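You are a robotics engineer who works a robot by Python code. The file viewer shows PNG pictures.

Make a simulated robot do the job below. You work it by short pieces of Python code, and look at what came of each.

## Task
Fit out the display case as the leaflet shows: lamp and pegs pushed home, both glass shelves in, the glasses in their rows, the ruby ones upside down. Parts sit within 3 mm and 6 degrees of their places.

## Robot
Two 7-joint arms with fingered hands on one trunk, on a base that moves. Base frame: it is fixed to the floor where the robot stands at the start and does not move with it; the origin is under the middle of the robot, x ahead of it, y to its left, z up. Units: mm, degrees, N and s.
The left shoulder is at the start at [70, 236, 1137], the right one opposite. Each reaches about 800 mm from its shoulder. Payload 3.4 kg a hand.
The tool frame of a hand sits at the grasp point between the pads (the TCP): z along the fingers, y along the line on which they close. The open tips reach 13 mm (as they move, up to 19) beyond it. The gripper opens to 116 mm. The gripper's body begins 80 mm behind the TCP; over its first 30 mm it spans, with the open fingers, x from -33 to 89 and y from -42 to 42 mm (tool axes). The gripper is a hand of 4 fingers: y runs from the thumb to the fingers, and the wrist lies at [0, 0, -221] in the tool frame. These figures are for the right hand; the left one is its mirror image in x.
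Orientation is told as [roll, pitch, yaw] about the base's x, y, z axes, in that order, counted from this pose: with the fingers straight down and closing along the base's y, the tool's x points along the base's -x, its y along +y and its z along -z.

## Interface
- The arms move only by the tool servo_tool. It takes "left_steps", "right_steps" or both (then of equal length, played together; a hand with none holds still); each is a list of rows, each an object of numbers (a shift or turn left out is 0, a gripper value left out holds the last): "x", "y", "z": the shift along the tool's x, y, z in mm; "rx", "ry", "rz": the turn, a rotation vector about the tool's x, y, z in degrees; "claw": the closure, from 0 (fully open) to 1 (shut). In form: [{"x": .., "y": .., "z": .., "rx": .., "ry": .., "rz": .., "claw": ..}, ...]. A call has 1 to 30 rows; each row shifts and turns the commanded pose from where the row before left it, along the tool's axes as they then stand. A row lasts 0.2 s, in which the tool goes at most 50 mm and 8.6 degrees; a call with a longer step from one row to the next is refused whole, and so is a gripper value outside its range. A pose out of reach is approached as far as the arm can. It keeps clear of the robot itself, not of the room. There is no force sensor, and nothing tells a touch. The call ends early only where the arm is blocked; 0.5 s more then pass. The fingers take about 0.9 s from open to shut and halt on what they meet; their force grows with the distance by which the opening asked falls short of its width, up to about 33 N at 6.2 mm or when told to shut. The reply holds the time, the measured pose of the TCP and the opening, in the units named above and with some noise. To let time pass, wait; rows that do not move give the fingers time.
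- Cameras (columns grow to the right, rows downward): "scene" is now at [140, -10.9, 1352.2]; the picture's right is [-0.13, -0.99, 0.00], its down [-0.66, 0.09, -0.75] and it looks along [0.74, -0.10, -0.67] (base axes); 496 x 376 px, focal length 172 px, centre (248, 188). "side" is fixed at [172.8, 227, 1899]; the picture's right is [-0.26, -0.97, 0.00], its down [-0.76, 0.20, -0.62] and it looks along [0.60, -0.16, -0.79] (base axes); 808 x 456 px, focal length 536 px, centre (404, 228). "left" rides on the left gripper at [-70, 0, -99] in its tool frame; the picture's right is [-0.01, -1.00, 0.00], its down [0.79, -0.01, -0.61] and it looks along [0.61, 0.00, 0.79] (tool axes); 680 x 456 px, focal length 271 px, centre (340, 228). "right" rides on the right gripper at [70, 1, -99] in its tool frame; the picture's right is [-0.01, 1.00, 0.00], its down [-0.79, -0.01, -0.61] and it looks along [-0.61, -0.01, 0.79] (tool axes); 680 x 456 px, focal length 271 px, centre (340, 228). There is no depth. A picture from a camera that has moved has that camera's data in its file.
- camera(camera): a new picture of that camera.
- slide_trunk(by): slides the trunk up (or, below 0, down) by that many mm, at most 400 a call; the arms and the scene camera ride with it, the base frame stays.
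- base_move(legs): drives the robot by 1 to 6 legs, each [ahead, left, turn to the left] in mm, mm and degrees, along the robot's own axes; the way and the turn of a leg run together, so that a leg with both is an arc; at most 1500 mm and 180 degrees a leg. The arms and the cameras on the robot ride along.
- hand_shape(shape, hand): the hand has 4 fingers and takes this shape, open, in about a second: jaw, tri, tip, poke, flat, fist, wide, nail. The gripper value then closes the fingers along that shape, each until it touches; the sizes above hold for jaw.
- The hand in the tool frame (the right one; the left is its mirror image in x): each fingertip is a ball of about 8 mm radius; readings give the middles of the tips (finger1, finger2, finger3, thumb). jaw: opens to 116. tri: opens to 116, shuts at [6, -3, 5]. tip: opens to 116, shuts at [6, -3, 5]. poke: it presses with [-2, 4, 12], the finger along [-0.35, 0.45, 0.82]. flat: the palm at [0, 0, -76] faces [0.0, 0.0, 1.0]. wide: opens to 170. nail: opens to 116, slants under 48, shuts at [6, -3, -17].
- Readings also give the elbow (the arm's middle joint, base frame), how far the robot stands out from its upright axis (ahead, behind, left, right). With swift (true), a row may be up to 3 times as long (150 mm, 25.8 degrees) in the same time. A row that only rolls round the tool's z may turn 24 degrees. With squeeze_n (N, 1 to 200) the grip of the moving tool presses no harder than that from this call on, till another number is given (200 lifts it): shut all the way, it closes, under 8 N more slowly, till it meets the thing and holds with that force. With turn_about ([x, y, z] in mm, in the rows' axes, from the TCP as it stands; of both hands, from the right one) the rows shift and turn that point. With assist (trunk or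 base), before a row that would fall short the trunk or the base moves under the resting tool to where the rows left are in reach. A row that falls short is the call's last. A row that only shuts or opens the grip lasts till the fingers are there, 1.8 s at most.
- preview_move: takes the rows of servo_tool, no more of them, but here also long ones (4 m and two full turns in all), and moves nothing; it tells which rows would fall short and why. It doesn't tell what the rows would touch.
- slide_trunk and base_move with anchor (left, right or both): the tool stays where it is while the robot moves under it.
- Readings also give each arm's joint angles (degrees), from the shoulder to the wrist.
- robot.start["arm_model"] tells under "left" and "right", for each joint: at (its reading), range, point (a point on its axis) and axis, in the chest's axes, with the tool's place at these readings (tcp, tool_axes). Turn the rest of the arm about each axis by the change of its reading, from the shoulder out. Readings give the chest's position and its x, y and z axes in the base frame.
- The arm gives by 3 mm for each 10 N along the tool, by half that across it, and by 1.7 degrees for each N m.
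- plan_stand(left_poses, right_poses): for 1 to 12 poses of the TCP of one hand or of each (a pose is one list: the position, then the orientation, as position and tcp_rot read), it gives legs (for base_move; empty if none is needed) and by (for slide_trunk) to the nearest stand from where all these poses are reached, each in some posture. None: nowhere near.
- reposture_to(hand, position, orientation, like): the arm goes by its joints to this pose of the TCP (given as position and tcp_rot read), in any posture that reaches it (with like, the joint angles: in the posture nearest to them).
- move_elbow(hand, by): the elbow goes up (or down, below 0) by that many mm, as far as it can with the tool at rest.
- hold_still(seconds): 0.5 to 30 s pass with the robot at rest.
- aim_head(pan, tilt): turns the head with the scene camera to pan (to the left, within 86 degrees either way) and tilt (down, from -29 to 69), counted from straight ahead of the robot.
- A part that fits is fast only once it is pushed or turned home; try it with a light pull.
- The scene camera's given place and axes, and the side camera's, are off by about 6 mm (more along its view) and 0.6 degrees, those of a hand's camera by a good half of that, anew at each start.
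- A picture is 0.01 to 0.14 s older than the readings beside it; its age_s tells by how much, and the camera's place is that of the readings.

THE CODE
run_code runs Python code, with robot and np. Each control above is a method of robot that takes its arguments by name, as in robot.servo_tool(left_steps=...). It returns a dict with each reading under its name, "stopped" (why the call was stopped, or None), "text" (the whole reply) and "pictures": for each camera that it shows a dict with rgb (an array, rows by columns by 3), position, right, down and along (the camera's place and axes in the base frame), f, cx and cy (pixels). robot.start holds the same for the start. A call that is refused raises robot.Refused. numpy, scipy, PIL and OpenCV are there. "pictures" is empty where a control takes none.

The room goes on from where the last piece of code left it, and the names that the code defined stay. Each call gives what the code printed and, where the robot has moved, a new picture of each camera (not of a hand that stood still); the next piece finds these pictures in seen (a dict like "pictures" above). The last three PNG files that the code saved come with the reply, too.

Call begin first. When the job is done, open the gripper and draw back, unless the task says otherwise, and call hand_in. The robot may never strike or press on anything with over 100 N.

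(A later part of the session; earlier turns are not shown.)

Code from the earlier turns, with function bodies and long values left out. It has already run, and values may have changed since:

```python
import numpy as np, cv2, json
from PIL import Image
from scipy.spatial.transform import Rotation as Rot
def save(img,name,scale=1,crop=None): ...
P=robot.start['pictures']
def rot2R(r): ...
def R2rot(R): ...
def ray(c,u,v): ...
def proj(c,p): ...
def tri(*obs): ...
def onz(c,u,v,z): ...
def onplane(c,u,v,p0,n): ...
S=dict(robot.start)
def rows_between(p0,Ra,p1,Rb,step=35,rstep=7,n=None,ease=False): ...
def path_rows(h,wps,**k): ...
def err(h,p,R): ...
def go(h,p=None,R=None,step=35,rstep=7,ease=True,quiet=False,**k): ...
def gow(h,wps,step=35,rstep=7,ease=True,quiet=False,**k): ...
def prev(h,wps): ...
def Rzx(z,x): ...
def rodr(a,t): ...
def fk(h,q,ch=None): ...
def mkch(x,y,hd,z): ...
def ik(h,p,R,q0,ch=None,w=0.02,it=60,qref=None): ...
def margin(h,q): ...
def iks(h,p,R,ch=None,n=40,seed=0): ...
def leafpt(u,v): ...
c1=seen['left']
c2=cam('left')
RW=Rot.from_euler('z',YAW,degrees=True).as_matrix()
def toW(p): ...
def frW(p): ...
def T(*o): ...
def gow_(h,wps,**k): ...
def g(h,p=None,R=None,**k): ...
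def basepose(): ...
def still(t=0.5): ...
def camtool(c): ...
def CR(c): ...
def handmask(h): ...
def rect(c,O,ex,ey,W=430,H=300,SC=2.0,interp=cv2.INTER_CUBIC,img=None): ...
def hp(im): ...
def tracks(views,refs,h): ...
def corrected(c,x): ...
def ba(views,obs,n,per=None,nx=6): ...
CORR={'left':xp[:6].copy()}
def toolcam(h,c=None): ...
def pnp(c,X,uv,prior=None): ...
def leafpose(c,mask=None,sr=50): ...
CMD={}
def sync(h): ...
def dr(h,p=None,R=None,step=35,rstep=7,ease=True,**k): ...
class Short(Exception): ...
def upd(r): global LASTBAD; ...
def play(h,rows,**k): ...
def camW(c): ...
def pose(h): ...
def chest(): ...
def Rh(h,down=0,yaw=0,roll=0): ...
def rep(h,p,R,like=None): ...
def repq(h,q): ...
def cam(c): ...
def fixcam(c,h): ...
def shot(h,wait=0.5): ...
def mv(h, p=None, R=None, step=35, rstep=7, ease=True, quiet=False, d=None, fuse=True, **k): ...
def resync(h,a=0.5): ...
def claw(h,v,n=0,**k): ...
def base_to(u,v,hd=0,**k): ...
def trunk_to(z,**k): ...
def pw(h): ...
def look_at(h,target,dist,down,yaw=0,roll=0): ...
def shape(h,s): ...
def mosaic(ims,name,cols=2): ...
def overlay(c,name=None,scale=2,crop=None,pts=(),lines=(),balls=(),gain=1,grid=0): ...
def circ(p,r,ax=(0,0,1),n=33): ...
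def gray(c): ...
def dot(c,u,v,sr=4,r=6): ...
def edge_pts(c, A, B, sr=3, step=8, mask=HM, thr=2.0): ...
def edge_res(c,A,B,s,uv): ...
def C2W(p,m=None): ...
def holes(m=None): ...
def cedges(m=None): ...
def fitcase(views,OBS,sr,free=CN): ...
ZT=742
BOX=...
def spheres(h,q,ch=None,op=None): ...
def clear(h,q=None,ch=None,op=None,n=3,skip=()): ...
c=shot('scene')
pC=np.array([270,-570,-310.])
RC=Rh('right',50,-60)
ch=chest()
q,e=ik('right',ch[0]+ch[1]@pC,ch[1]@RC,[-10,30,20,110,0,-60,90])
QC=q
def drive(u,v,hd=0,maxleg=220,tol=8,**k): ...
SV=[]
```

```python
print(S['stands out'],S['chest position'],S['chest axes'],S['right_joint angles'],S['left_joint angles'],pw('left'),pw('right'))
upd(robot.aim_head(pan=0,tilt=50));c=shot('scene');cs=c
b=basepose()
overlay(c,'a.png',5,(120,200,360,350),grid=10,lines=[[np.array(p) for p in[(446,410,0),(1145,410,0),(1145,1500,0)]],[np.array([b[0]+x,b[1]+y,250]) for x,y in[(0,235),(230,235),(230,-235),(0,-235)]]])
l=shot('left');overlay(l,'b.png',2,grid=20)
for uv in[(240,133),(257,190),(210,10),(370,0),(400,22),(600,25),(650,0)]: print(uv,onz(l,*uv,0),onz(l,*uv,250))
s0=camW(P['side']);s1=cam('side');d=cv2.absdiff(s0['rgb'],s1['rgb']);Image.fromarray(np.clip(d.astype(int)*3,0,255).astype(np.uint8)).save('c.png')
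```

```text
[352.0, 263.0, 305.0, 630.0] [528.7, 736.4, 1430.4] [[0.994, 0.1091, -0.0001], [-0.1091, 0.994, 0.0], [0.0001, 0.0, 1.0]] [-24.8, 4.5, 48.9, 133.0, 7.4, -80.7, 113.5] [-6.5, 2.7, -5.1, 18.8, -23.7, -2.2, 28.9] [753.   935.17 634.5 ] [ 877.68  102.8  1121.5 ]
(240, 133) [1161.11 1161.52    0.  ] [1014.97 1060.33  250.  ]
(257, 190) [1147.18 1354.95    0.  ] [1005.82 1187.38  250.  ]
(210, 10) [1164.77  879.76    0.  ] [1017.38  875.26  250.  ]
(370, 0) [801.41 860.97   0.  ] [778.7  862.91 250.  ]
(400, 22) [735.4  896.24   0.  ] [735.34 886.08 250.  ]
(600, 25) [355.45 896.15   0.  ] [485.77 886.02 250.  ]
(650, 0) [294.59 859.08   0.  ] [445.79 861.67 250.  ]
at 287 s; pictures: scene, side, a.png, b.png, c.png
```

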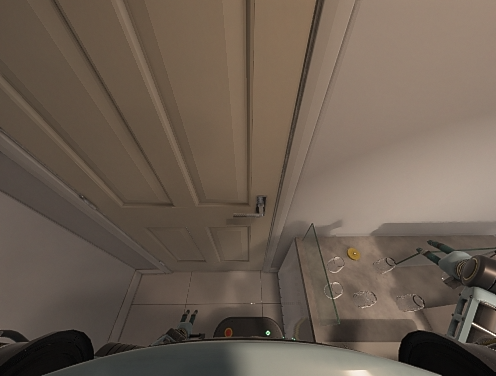

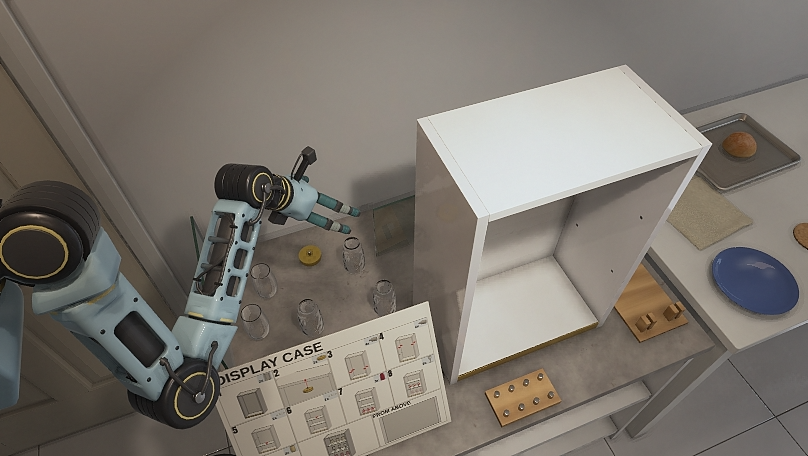

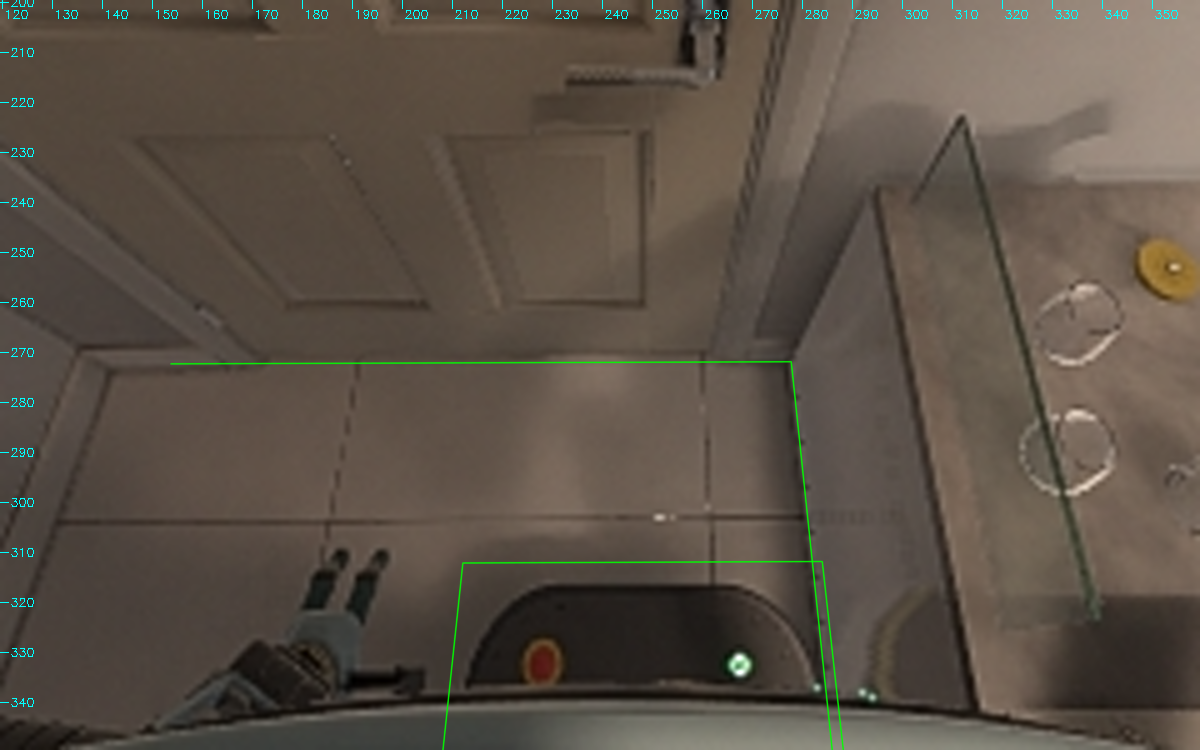

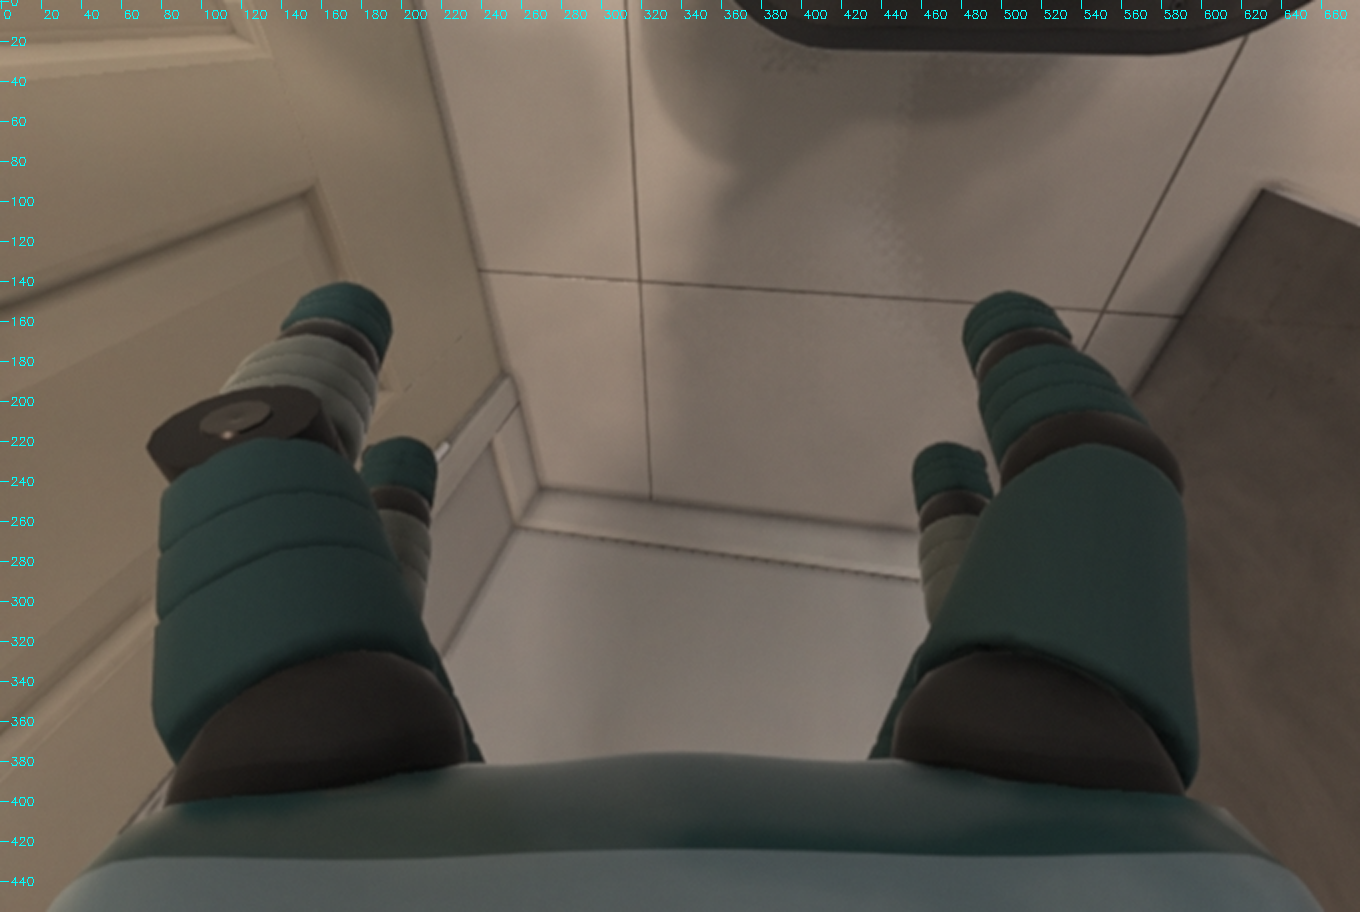

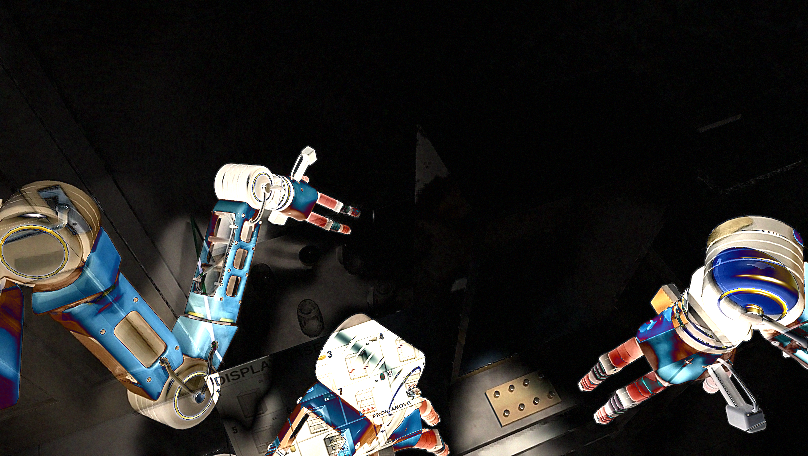

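```python
ims=[]
for pan,tilt in[(0,-29),(-70,-20),(-75,55),(70,-10)]:
    upd(robot.aim_head(pan=pan,tilt=tilt));ims.append(shot('scene',0))
mosaic([overlay(i,None,1.5) for i in ims],'a.png')
print(robot.plan_stand(right_poses=[[*map(float,RW@np.array([1064,140,770.])),*map(float,R2rot(RW@Rh('right',60,-45)))]])['text'])
```

```text
legs: []
by: -200.0
at 295 s; pictures: scene, side, a.png
```

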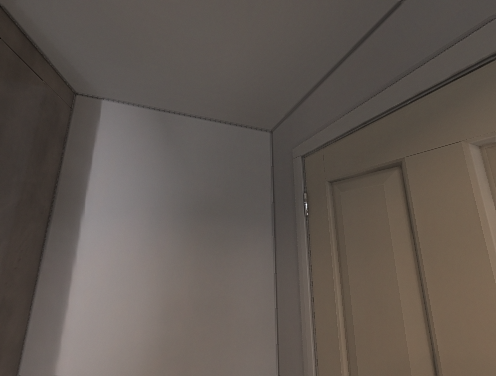

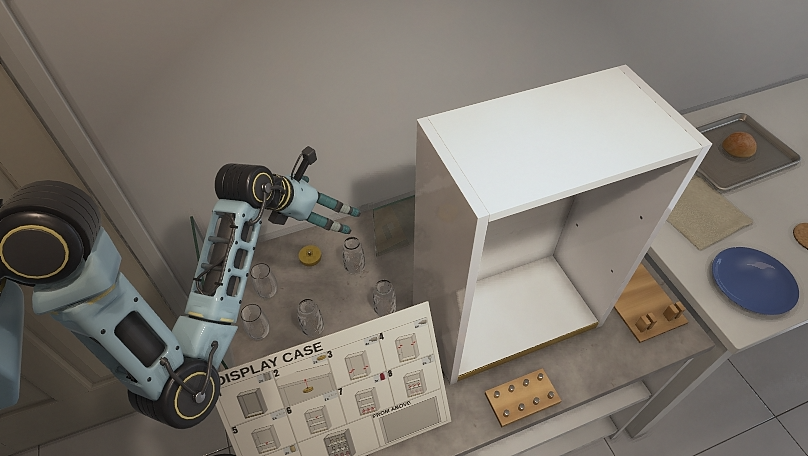

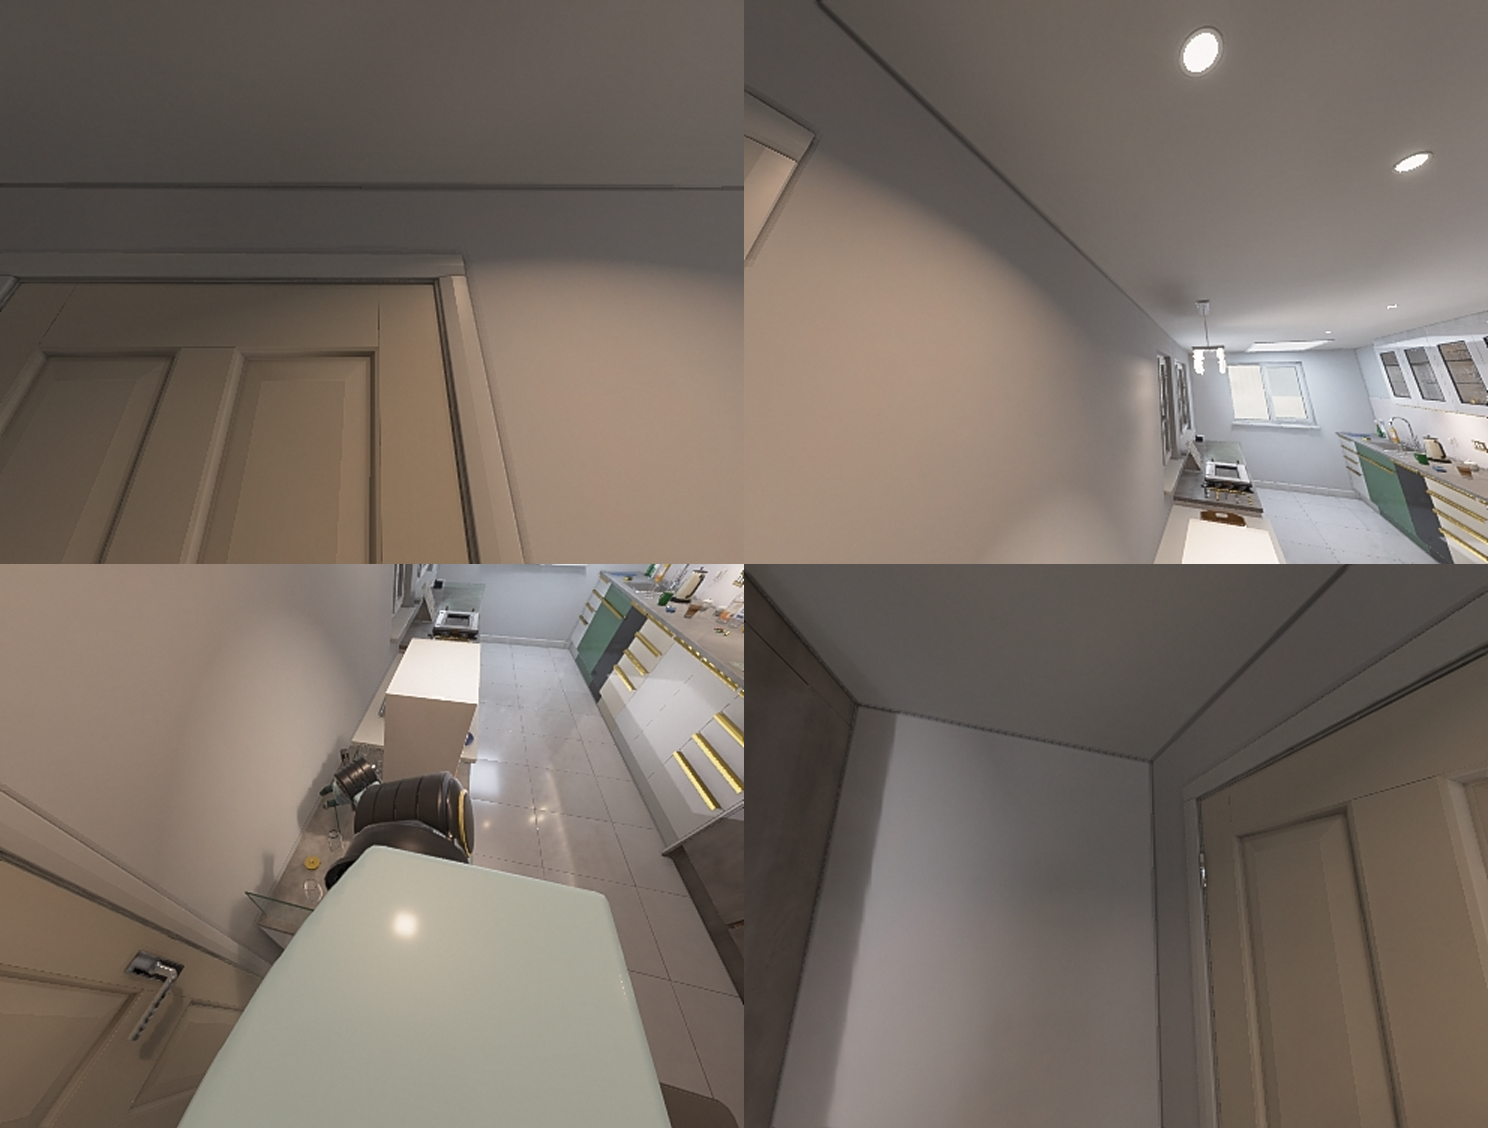

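```python
upd(robot.aim_head(pan=-20,tilt=50))
def leg(a,l,t=0):
    t0=S['t'];still(0.5);t0=S['t'];upd(robot.base_move(legs=[[a,l,t]]));sync('left');sync('right');print((a,l,t),'dt',round(S['t']-t0,1),basepose())
    if LASTBAD: raise Short(LASTBAD)
leg(-40,0);leg(30,0);leg(0,35);leg(-30,0);leg(30,0)
```

```text
(-40, 0, 0) dt 1.8 [565.2 672.9  -0.1]
(30, 0, 0) dt 1.7 [601.1 667.6   0. ]
(0, 35, 0) dt 1.7 [594.4 703.7  -0.2]
(-30, 0, 0) dt 1.8 [569.2 711.7  -0.3]
(30, 0, 0) dt 1.4 [596.7 711.3  -0.4]
at 308 s; pictures: scene, right, left, side
```

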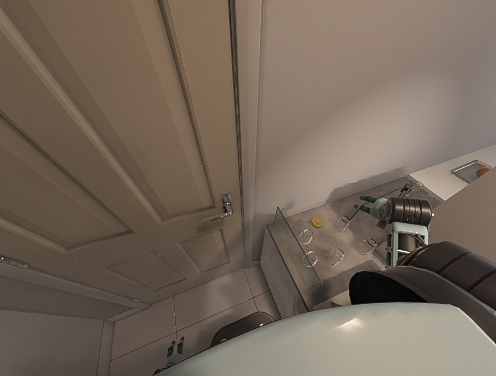

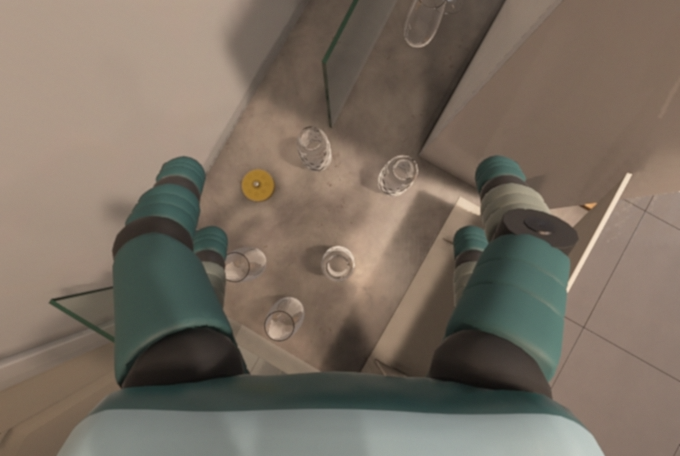

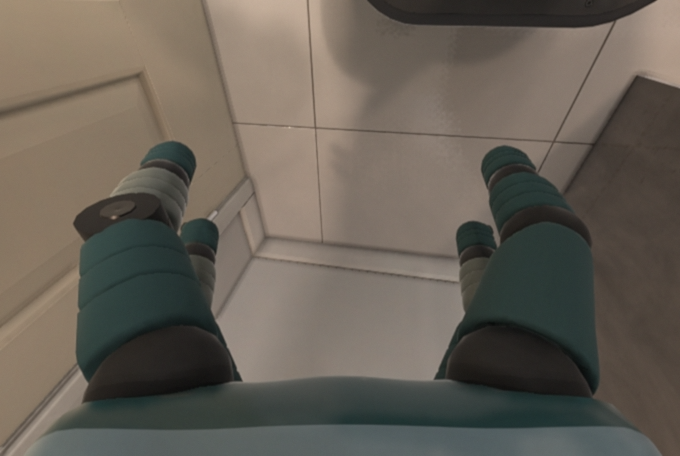

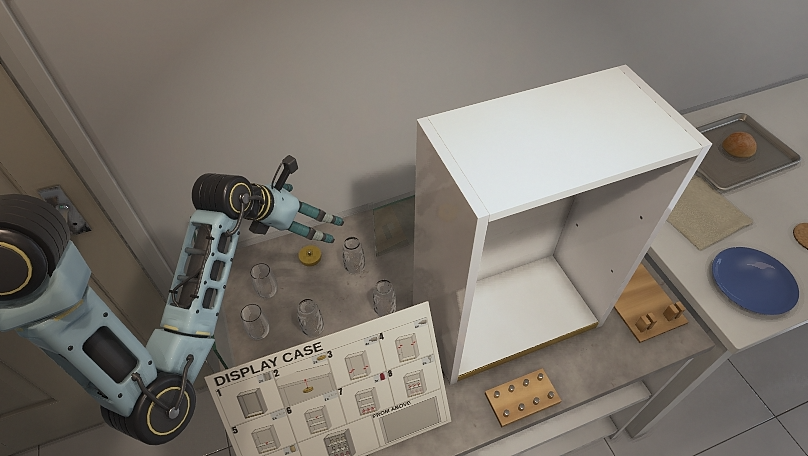

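```python
leg(0,-25)
def mvc(h,p,R=None,minc=15,skip=(),**k):
    # check the straight way with my own arm model first
    p0,Ra=CMD[h];p=p0 if p is None else np.array(p,float);R=Ra if R is None else R;q=np.array(S[h+'_joint angles'],float);rv=Rot.from_matrix(Ra.T@R).as_rotvec();worst=(999,)
    for s in np.linspace(0.1,1,10):
        q,e=ik(h,p0+(p-p0)*s,Ra@Rot.from_rotvec(rv*s).as_matrix(),q)
        if e>3: raise Short('my model: out of reach at %.1f q %s'%(s,q.round()))
        worst=min(worst,clear(h,q,n=1,skip=skip)[0])
    if worst[0]<minc: raise Short('too close %s'%(worst,))
    r=mv(h,p,R,**k)
    if not k.get('quiet'): print('   clear',clear(h,skip=skip),'elbow',(np.array(S[h+'_elbow'])@RW).round())
    return r
SV.append(shot('right'))
for p,R in[([950,150,1020],Rh('right',45,-60)),([940,60,1060],Rh('right',20,-85)),([1000,200,1000],Rh('right',55,-30))]:
    mvc('right',p,R);SV.append(shot('right'))
for i in(2,3,4): overlay(SV[i],f's{i}.png',2,grid=20)
```

```text
(0, -25, 0) dt 1.5 [601.  681.4  -0.4]
right -> [ 950.  150. 1020.] err [-2.3  2.9  0.7] [-0.09 -0.05 -0.1 ] q [-18  -2  32 115 -17 -60 125] open 116.1
   clear [(98, 'elbow', 'leaf9'), (119, 'elbow', 'leaf8'), (125, 'tip', 'wall')] elbow [ 605.  447. 1161.]
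right -> [ 940.   60. 1060.] err [-1.7  1.5  1.6] [0.19 0.12 0.22] q [ -3  -4  37  97 -64 -52 160] open 116.1
   clear [(88, 'elbow', 'leaf9'), (110, 'tip', 'caseK'), (110, 'tip', 'caseL')] elbow [ 675.  454. 1157.]
right -> [1000.  200. 1000.] err [-1.9 -0.3 -0.6] [-0.05 -0.09  0.3 ] q [-20  14  25 110  13 -62 103] open 116.1
   clear [(91, 'tip', 'wall'), (103, 'elbow', 'leaf9'), (113, 'tip', 'shA')] elbow [ 601.  370. 1174.]
at 319 s; pictures: scene, right, left, side, s2.png, s3.png, s4.png
```

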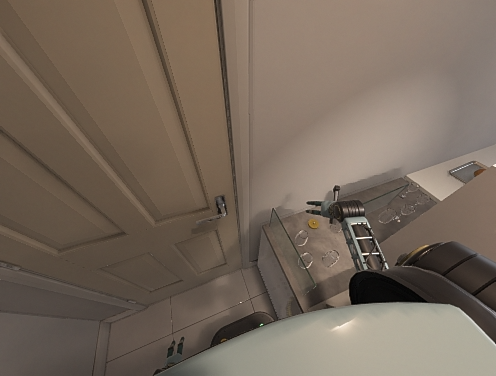

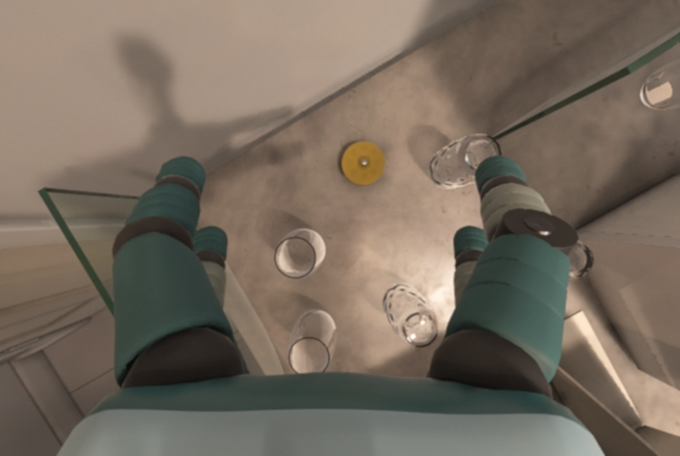

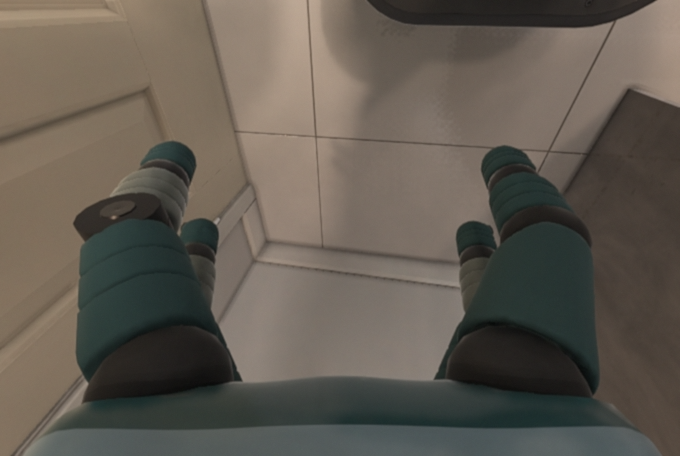

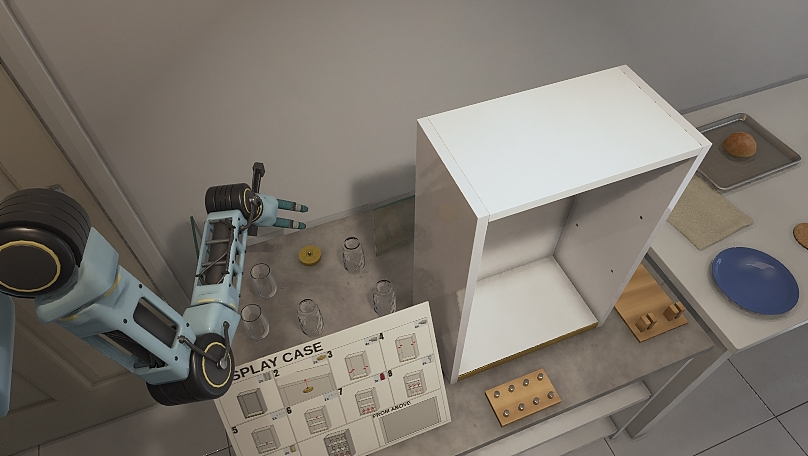

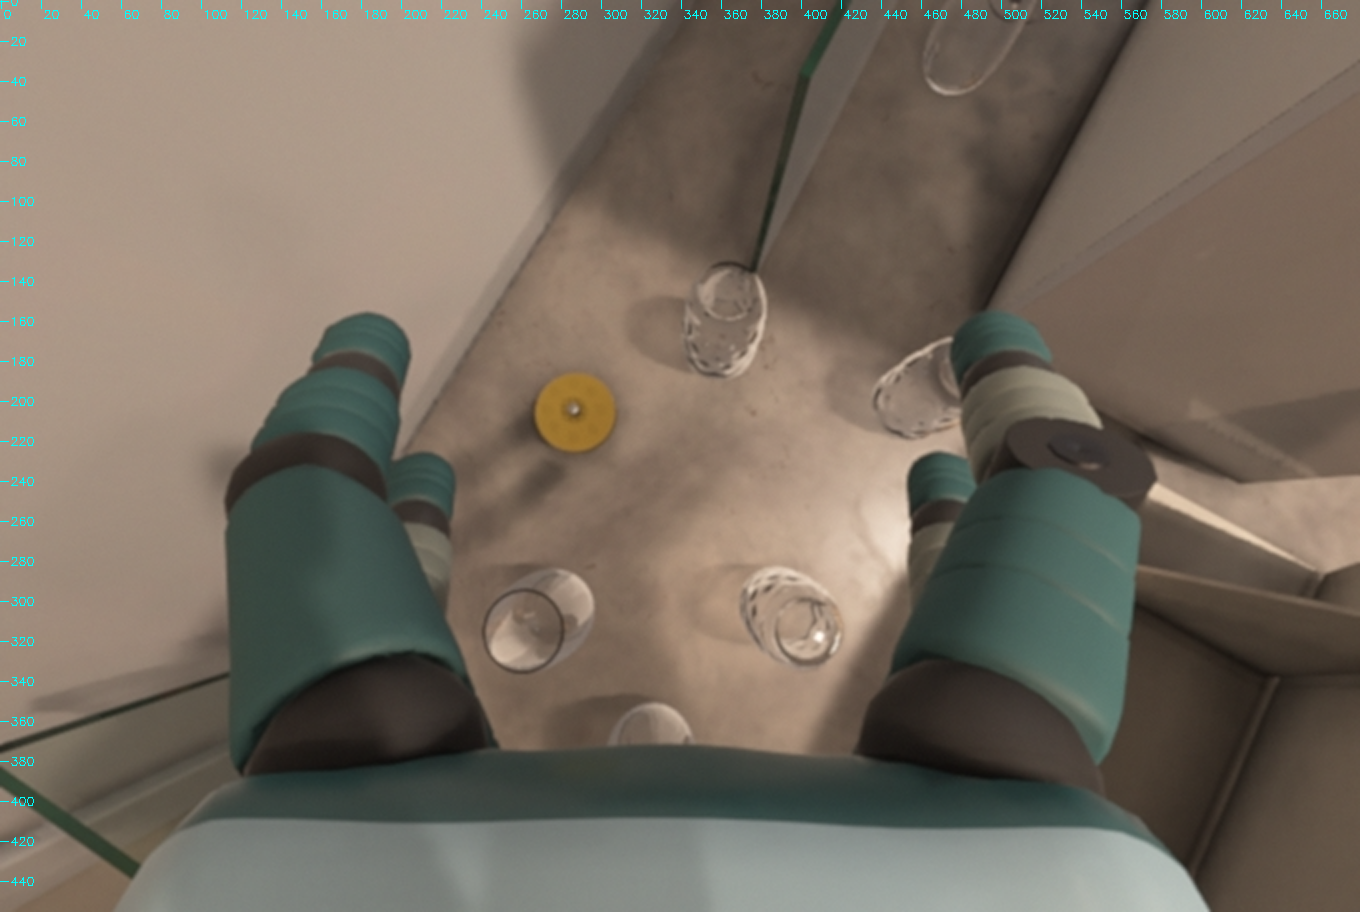

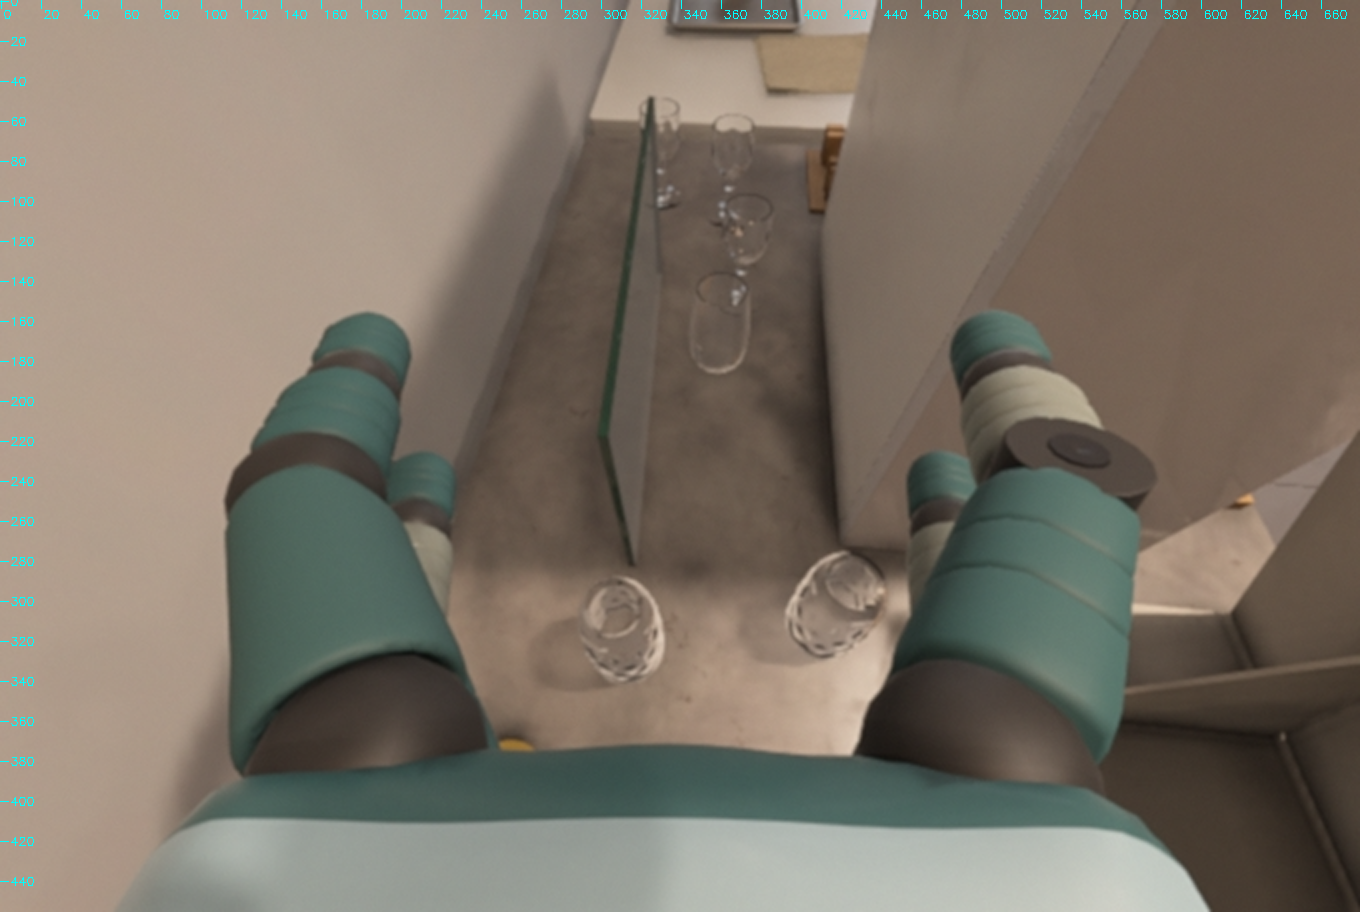

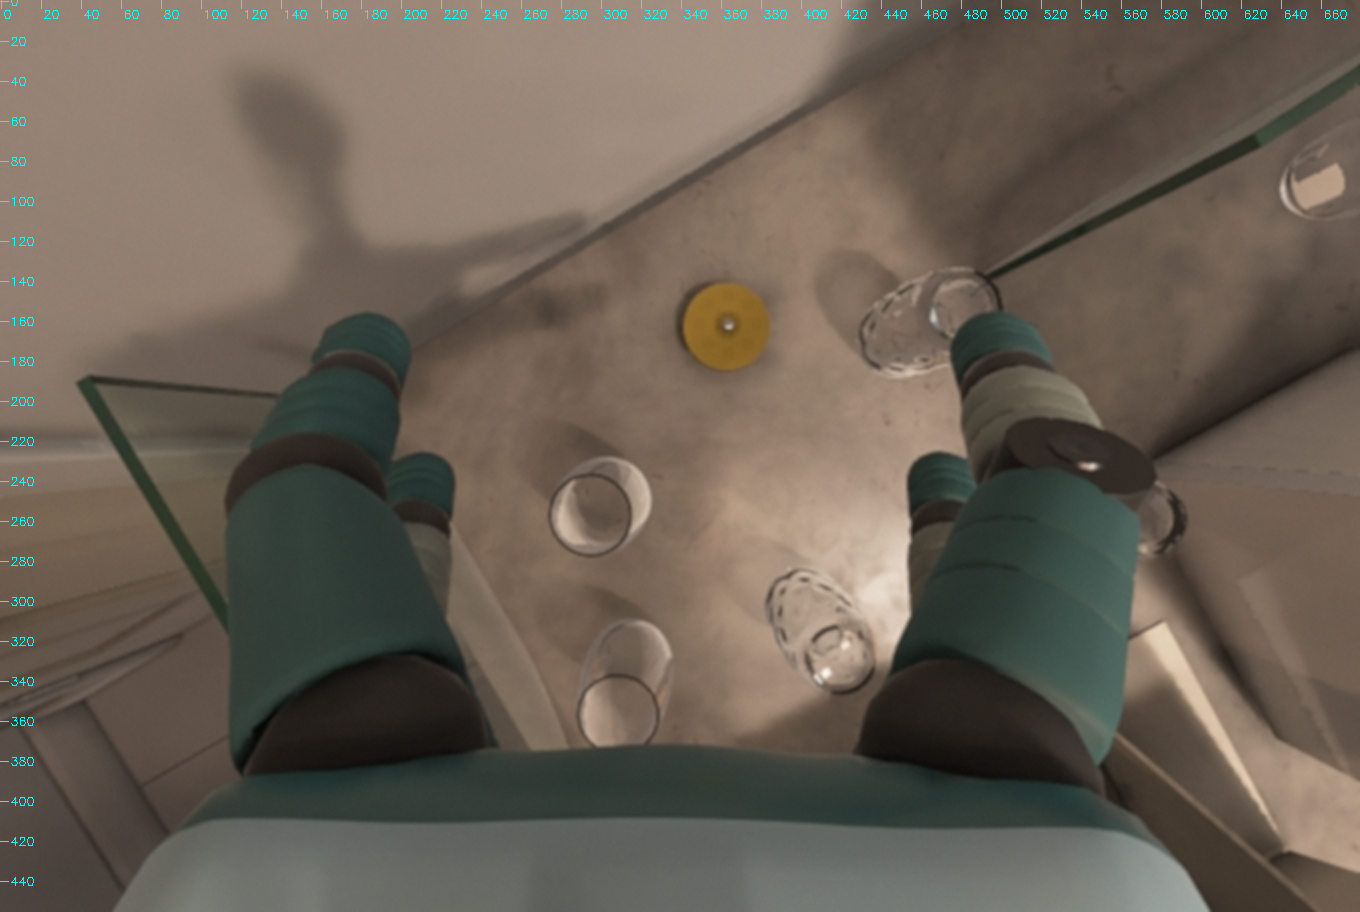

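```python
a,b,c=SV[2:5];s1=SV[1]
c2w=corrected(camW(c2),CORR['left']);c1w=corrected(camW(c1),CORR['left'])
print('pin',tri((a,287,204),(c,363.5,162),(s1,256.5,183.5),(c2w,368.2,134)))
print('am1 rim',tri((a,261,315),(c,295,257),(c2w,305.5,146)))
print('am2 rim',tri((c,309,355),(c2w,281,199),(s1,279,325)))
print('ru1 top',tri((a,363.5,145),(b,306,304),(c,482,153),(c2w,426,148)))
print('ru2 top',tri((a,403,315),(c,419,329),(c2w,347,216)))
print('ru3 top',tri((b,427,290),(c2w,444.5,225),(s1,404,168)))
print('am3 rim',tri((b,361,145),(c2w,582.5,177)))
print('st1 rim',tri((b,374.5,104),(c2w,645.5,184)))
print('B top L',tri((a,401.5,37),(b,301.5,217),(c,629,71),(c2w,486.5,119)))
print('B bot L',tri((a,376,135),(b,316,282),(c,492,139),(c2w,441,164)))
print('B bot R',tri((b,329.5,137),(c2w,599.5,159)))
print('A top far',tri((c,42,190),(c2w,231,37),(s1,51,301),(c1w,281,178)))
for n,uv in dict(st2=(366,60),st3=(329,53)).items(): print(n,onz(b,*uv,860))
for n,uv in dict(st1=(368,146),st2=(363,109),st3=(331,99)).items(): print(n,onz(b,*uv,ZT))
print('B top R',onz(b,325,49,940))
print('case back',onz(b,419,272,ZT),onz(b,410,115,ZT),onz(a,492,156,ZT))
print('wall',onz(c,240,148,ZT),onz(c,400,55,ZT),onz(b,292,66,ZT))
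```

```text
pin (array([1052.5,  129.7,  735.9]), [[2.4, -3.6], [1.4, -4.7], [-3.9, 7.3], [1.8, 1.9]])
am1 rim (array([983.1, 264.9, 831.7]), [[1.4, -0.7], [0.1, -0.1], [-0.8, -0.6]])
am2 rim (array([879.5, 302.2, 820.1]), [[5.0, -5.5], [2.9, 1.3], [-5.0, 7.7]])
ru1 top (array([981.6,  38. , 833.9]), [[0.5, 0.6], [0.5, -1.5], [-0.2, -0.4], [-0.9, -0.4]])
ru2 top (array([848.7, 185.9, 834.6]), [[0.2, -0.8], [0.8, -0.1], [-0.9, -0.0]])
ru3 top (array([833.3,  -1.7, 830.4]), [[-0.8, -6.6], [4.3, 1.0], [-6.0, 8.7]])
am3 rim (array([ 931.4, -263.2,  823.4]), [[-0.3, -0.9], [-1.0, 0.5]])
st1 rim (array([ 911.9, -356.2,  845.5]), [[-0.4, -1.0], [-1.4, 0.7]])
B top L (array([986.4, -24.9, 928.4]), [[1.7, 0.1], [0.2, -0.8], [-0.7, -1.5], [-1.0, -0.0]])
B bot L (array([985.5, -23.7, 749.9]), [[1.4, -0.5], [0.2, -2.2], [-3.1, 2.6], [-0.3, -1.1]])
B bot R (array([1010.5, -403.7,  721.4]), [[-0.4, -1.0], [-1.2, 0.7]])
A top far (array([1126.4,  376. ,  920.4]), [[9.7, -7.2], [1.6, -0.1], [-7.0, 10.3], [0.9, 0.4]])
st2 [ 934.61 -485.94  860.  ]
st3 [1017.51 -509.1   860.  ]
st1 [ 915.32 -353.02  742.  ]
st2 [ 933.52 -487.75  742.  ]
st3 [1018.85 -523.01  742.  ]
B top R [1002.31 -352.49  940.  ]
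case back [818.4  -56.12 742.  ] [ 816.63 -473.59  742.  ] [817.4  -84.49 742.  ]
wall [1149.39  275.72  742.  ] [1148.32   21.24  742.  ] [1151.36 -674.82  742.  ]
at 319 s; pictures: none, as the robot has not moved
```

```python
print('pin',tri((a,287,204),(c,363.5,162),(c2w,368.2,134)))
print('am2 rim',tri((c,309,355),(c2w,281,199)))
print('ru3 top',tri((b,427,290),(c2w,444.5,225)))
print('A top far',tri((c,42,190),(c2w,231,37),(c1w,281,178)))
GL={'am1':(983,265),'am2':(879,305),'ru1':(982,38),'ru2':(849,186),'ru3':(833,-2),'am3':(928,-258),'st1':(913,-354),'st2':(934,-487),'st3':(1018,-518)}
for k,(u,v) in GL.items(): BOX[k]=(u-26,u+26,v-26,v+26,ZT,860 if k[0]=='s' else 838)
BOX['shB']=(980,1008,-390,-20,ZT,932);BOX['shA']=(765,1130,368,398,ZT,932)
claw('right',0.6)
ch=chest()
for zc in(1430,1330,1280,1230):
  for down,yaw in[(60,-20),(70,0),(60,-45),(80,-30)]:
    c_=(np.r_[ch[0][:2],zc],ch[1]);R=Rh('right',down,yaw);p=np.array([1050,132,772.])-R@[-19,0,5]
    q,e=ik('right',p,R,S['right_joint angles'],c_);print(zc,down,yaw,q.round(),round(e,1),clear('right',q,c_,n=4,skip=('table',)))
```

```text
pin (array([1045.1,  137.8,  759.8]), [[0.6, -0.0], [0.3, -0.6], [-0.6, -0.1]])
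am2 rim (array([880.1, 306.5, 828.7]), [[0.6, -0.2], [-0.4, -0.1]])
ru3 top (array([834.4,   8.5, 835.5]), [[0.0, -0.3], [-0.2, -0.0]])
A top far (array([1118.7,  375.7,  929.4]), [[2.4, 0.4], [-0.7, -0.5], [0.1, -0.1]])
right opening 45.7 [[19.0, 31.5, 5.3], [-18.8, 30.9, 4.4], [-19.0, -31.8, 4.9], [19.0, -31.5, 4.7]]
1430 60 -20 [ 23.  33. -42.  20.  93. -13.  61.] 42.4 [(16, 'finger', 'am1'), (49, 'finger', 'ru1'), (68, 'tip', 'wall'), (82, 'hand', 'ru2')]
1430 70 0 [ 24.  39. -48.  28.  89. -24.  54.] 56.3 [(14, 'finger', 'am1'), (53, 'finger', 'ru1'), (59, 'cam', 'wall'), (99, 'hand', 'ru2')]
1430 60 -45 [ 18.  21.  13.  30.   3. -24. 116.] 24.4 [(33, 'finger', 'ru1'), (36, 'finger', 'am1'), (58, 'tip', 'wall'), (95, 'finger', 'ru2')]
1430 80 -30 [ 22.  31. -16.  30.  41. -40.  96.] 59.8 [(20, 'finger', 'am1'), (51, 'cam', 'wall'), (52, 'finger', 'ru1'), (104, 'finger', 'ru2')]
1330 60 -20 [  7.  28.  15.  55.  33. -42.  78.] 0.0 [(24, 'finger', 'ru1'), (30, 'elbow', 'leaf9'), (46, 'tip', 'wall'), (51, 'finger', 'am1')]
1330 70 0 [ 20.  34.   5.  37.  46. -51.  51.] 0.0 [(25, 'cam', 'wall'), (25, 'finger', 'ru1'), (58, 'finger', 'am1'), (84, 'elbow', 'leaf9')]
1330 60 -45 [ 10.  19.  22.  57.   3. -46. 110.] 0.0 [(24, 'finger', 'ru1'), (28, 'elbow', 'leaf9'), (42, 'tip', 'wall'), (48, 'hand', 'am1')]
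1330 80 -30 [ 41.  31.   9.  11.  20. -50.  81.] 0.8 [(13, 'cam', 'wall'), (26, 'finger', 'ru1'), (71, 'finger', 'am1'), (99, 'finger', 'shB')]
1280 60 -20 [  1.  29.  18.  70.  31. -52.  83.] 0.0 [(-25, 'elbow', 'leaf9'), (4, 'elbow', 'leaf8'), (19, 'elbow', 'leaf7'), (24, 'finger', 'ru1')]
1280 70 0 [ 12.  38.   8.  56.  45. -61.  60.] 0.0 [(22, 'elbow', 'leaf9'), (25, 'cam', 'wall'), (25, 'finger', 'ru1'), (51, 'elbow', 'leaf8')]
1280 60 -45 [  6.  19.  23.  71.   4. -57. 111.] 0.0 [(-20, 'elbow', 'leaf9'), (5, 'elbow', 'leaf7'), (6, 'elbow', 'leaf8'), (24, 'finger', 'ru1')]
1280 80 -30 [ 24.  31.  12.  46.  22. -69.  90.] 0.0 [(12, 'cam', 'wall'), (26, 'finger', 'ru1'), (62, 'elbow', 'leaf9'), (71, 'finger', 'am1')]
1230 60 -20 [ -1.  31.  21.  80.  31. -61.  86.] 0.0 [(-59, 'elbow', 'leaf9'), (-38, 'elbow', 'leaf8'), (-28, 'elbow', 'leaf7'), (-3, 'elbow', 'leaf6')]
1230 70 0 [  7.  40.  11.  68.  45. -69.  65.] 0.0 [(-20, 'elbow', 'leaf9'), (6, 'elbow', 'leaf7'), (7, 'elbow', 'leaf8'), (25, 'cam', 'wall')]
1230 60 -45 [  5.  20.  24.  82.   6. -66. 111.] 0.0 [(-44, 'elbow', 'leaf7'), (-34, 'elbow', 'leaf9'), (-18, 'elbow', 'leaf8'), (-14, 'elbow', 'leaf6')]
1230 80 -30 [ 20.  33.  14.  59.  24. -79.  93.] 0.0 [(12, 'cam', 'wall'), (25, 'elbow', 'leaf9'), (26, 'finger', 'ru1'), (29, 'elbow', 'leaf7')]
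at 321 s; pictures: scene, right, side
```

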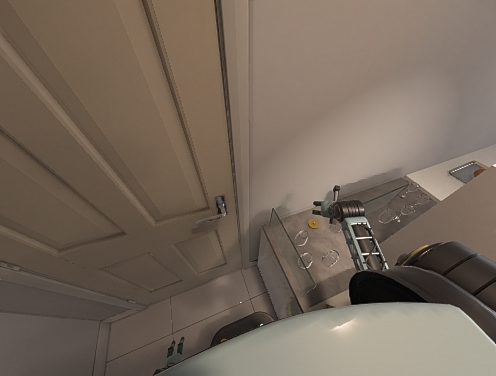

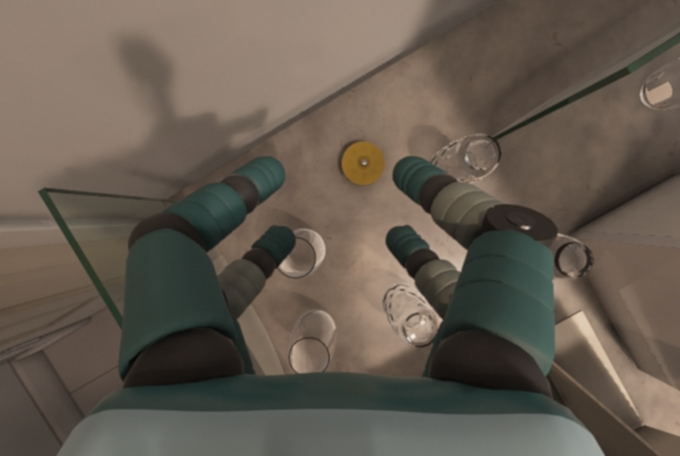

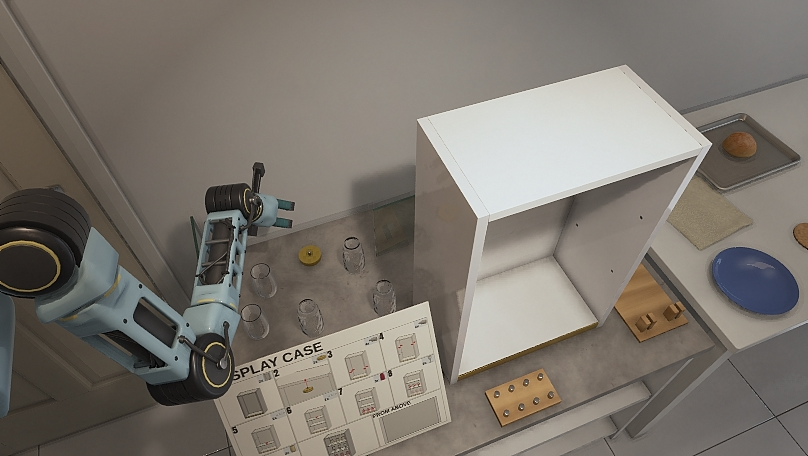

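```python
def elbow(h,by):
    upd(robot.move_elbow(hand=h,by=by));print('elbow',(np.array(S[h+'_elbow'])@RW).round(),S[h+'_joint angles'],*err(h,*CMD[h]),clear(h))
GL['ru3']=(834,8);BOX['ru3']=(808,860,-18,34,ZT,838)
elbow('right',60)
LV=[]
for p,R in[([990,170,890],Rh('right',35,-40)),([1030,150,870],Rh('right',60,-40))]:
    mvc('right',p,R);LV.append(shot('right'))
def zoom(c,p,r=40,scale=6,**k):
    u,v=proj(c,p).round().astype(int);return overlay(c,None,scale,(u-r,v-r,u+r,v+r),**k)
mosaic([zoom(c,[1045,138,755],50,6,grid=10) for c in LV],'a.png')
mosaic([zoom(c,[982,38,790],60,5,grid=10) for c in LV],'b.png')
```

```text
elbow [ 588.  272. 1235.] [-29.5, 38.7, 13.3, 109.7, 18.4, -55.2, 129.9] [-1.9 -0.6 -0.9] [-0.05 -0.09  0.3 ] [(108, 'tip', 'wall'), (131, 'finger', 'shA'), (140, 'tip', 'am1')]
right -> [990. 170. 890.] err [-3.   2.4  1.8] [ 0.2  -0.03  0.15] q [-19   8  20  81 -33 -18 147] open 46.2
   clear [(45, 'tip', 'am1'), (54, 'fore', 'leaf9'), (57, 'wrist', 'shA')] elbow [ 604.  399. 1167.]
right -> [1030.  150.  870.] err [-1.5  0.6  0.3] [ 0.2  -0.17  0.15] q [ -3  32   0  68  16 -42 128] open 46.2
   clear [(55, 'finger', 'am1'), (57, 'tip', 'ru1'), (76, 'tip', 'wall')] elbow [ 685.  301. 1198.]
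at 328 s; pictures: scene, right, side, a.png, b.png
```

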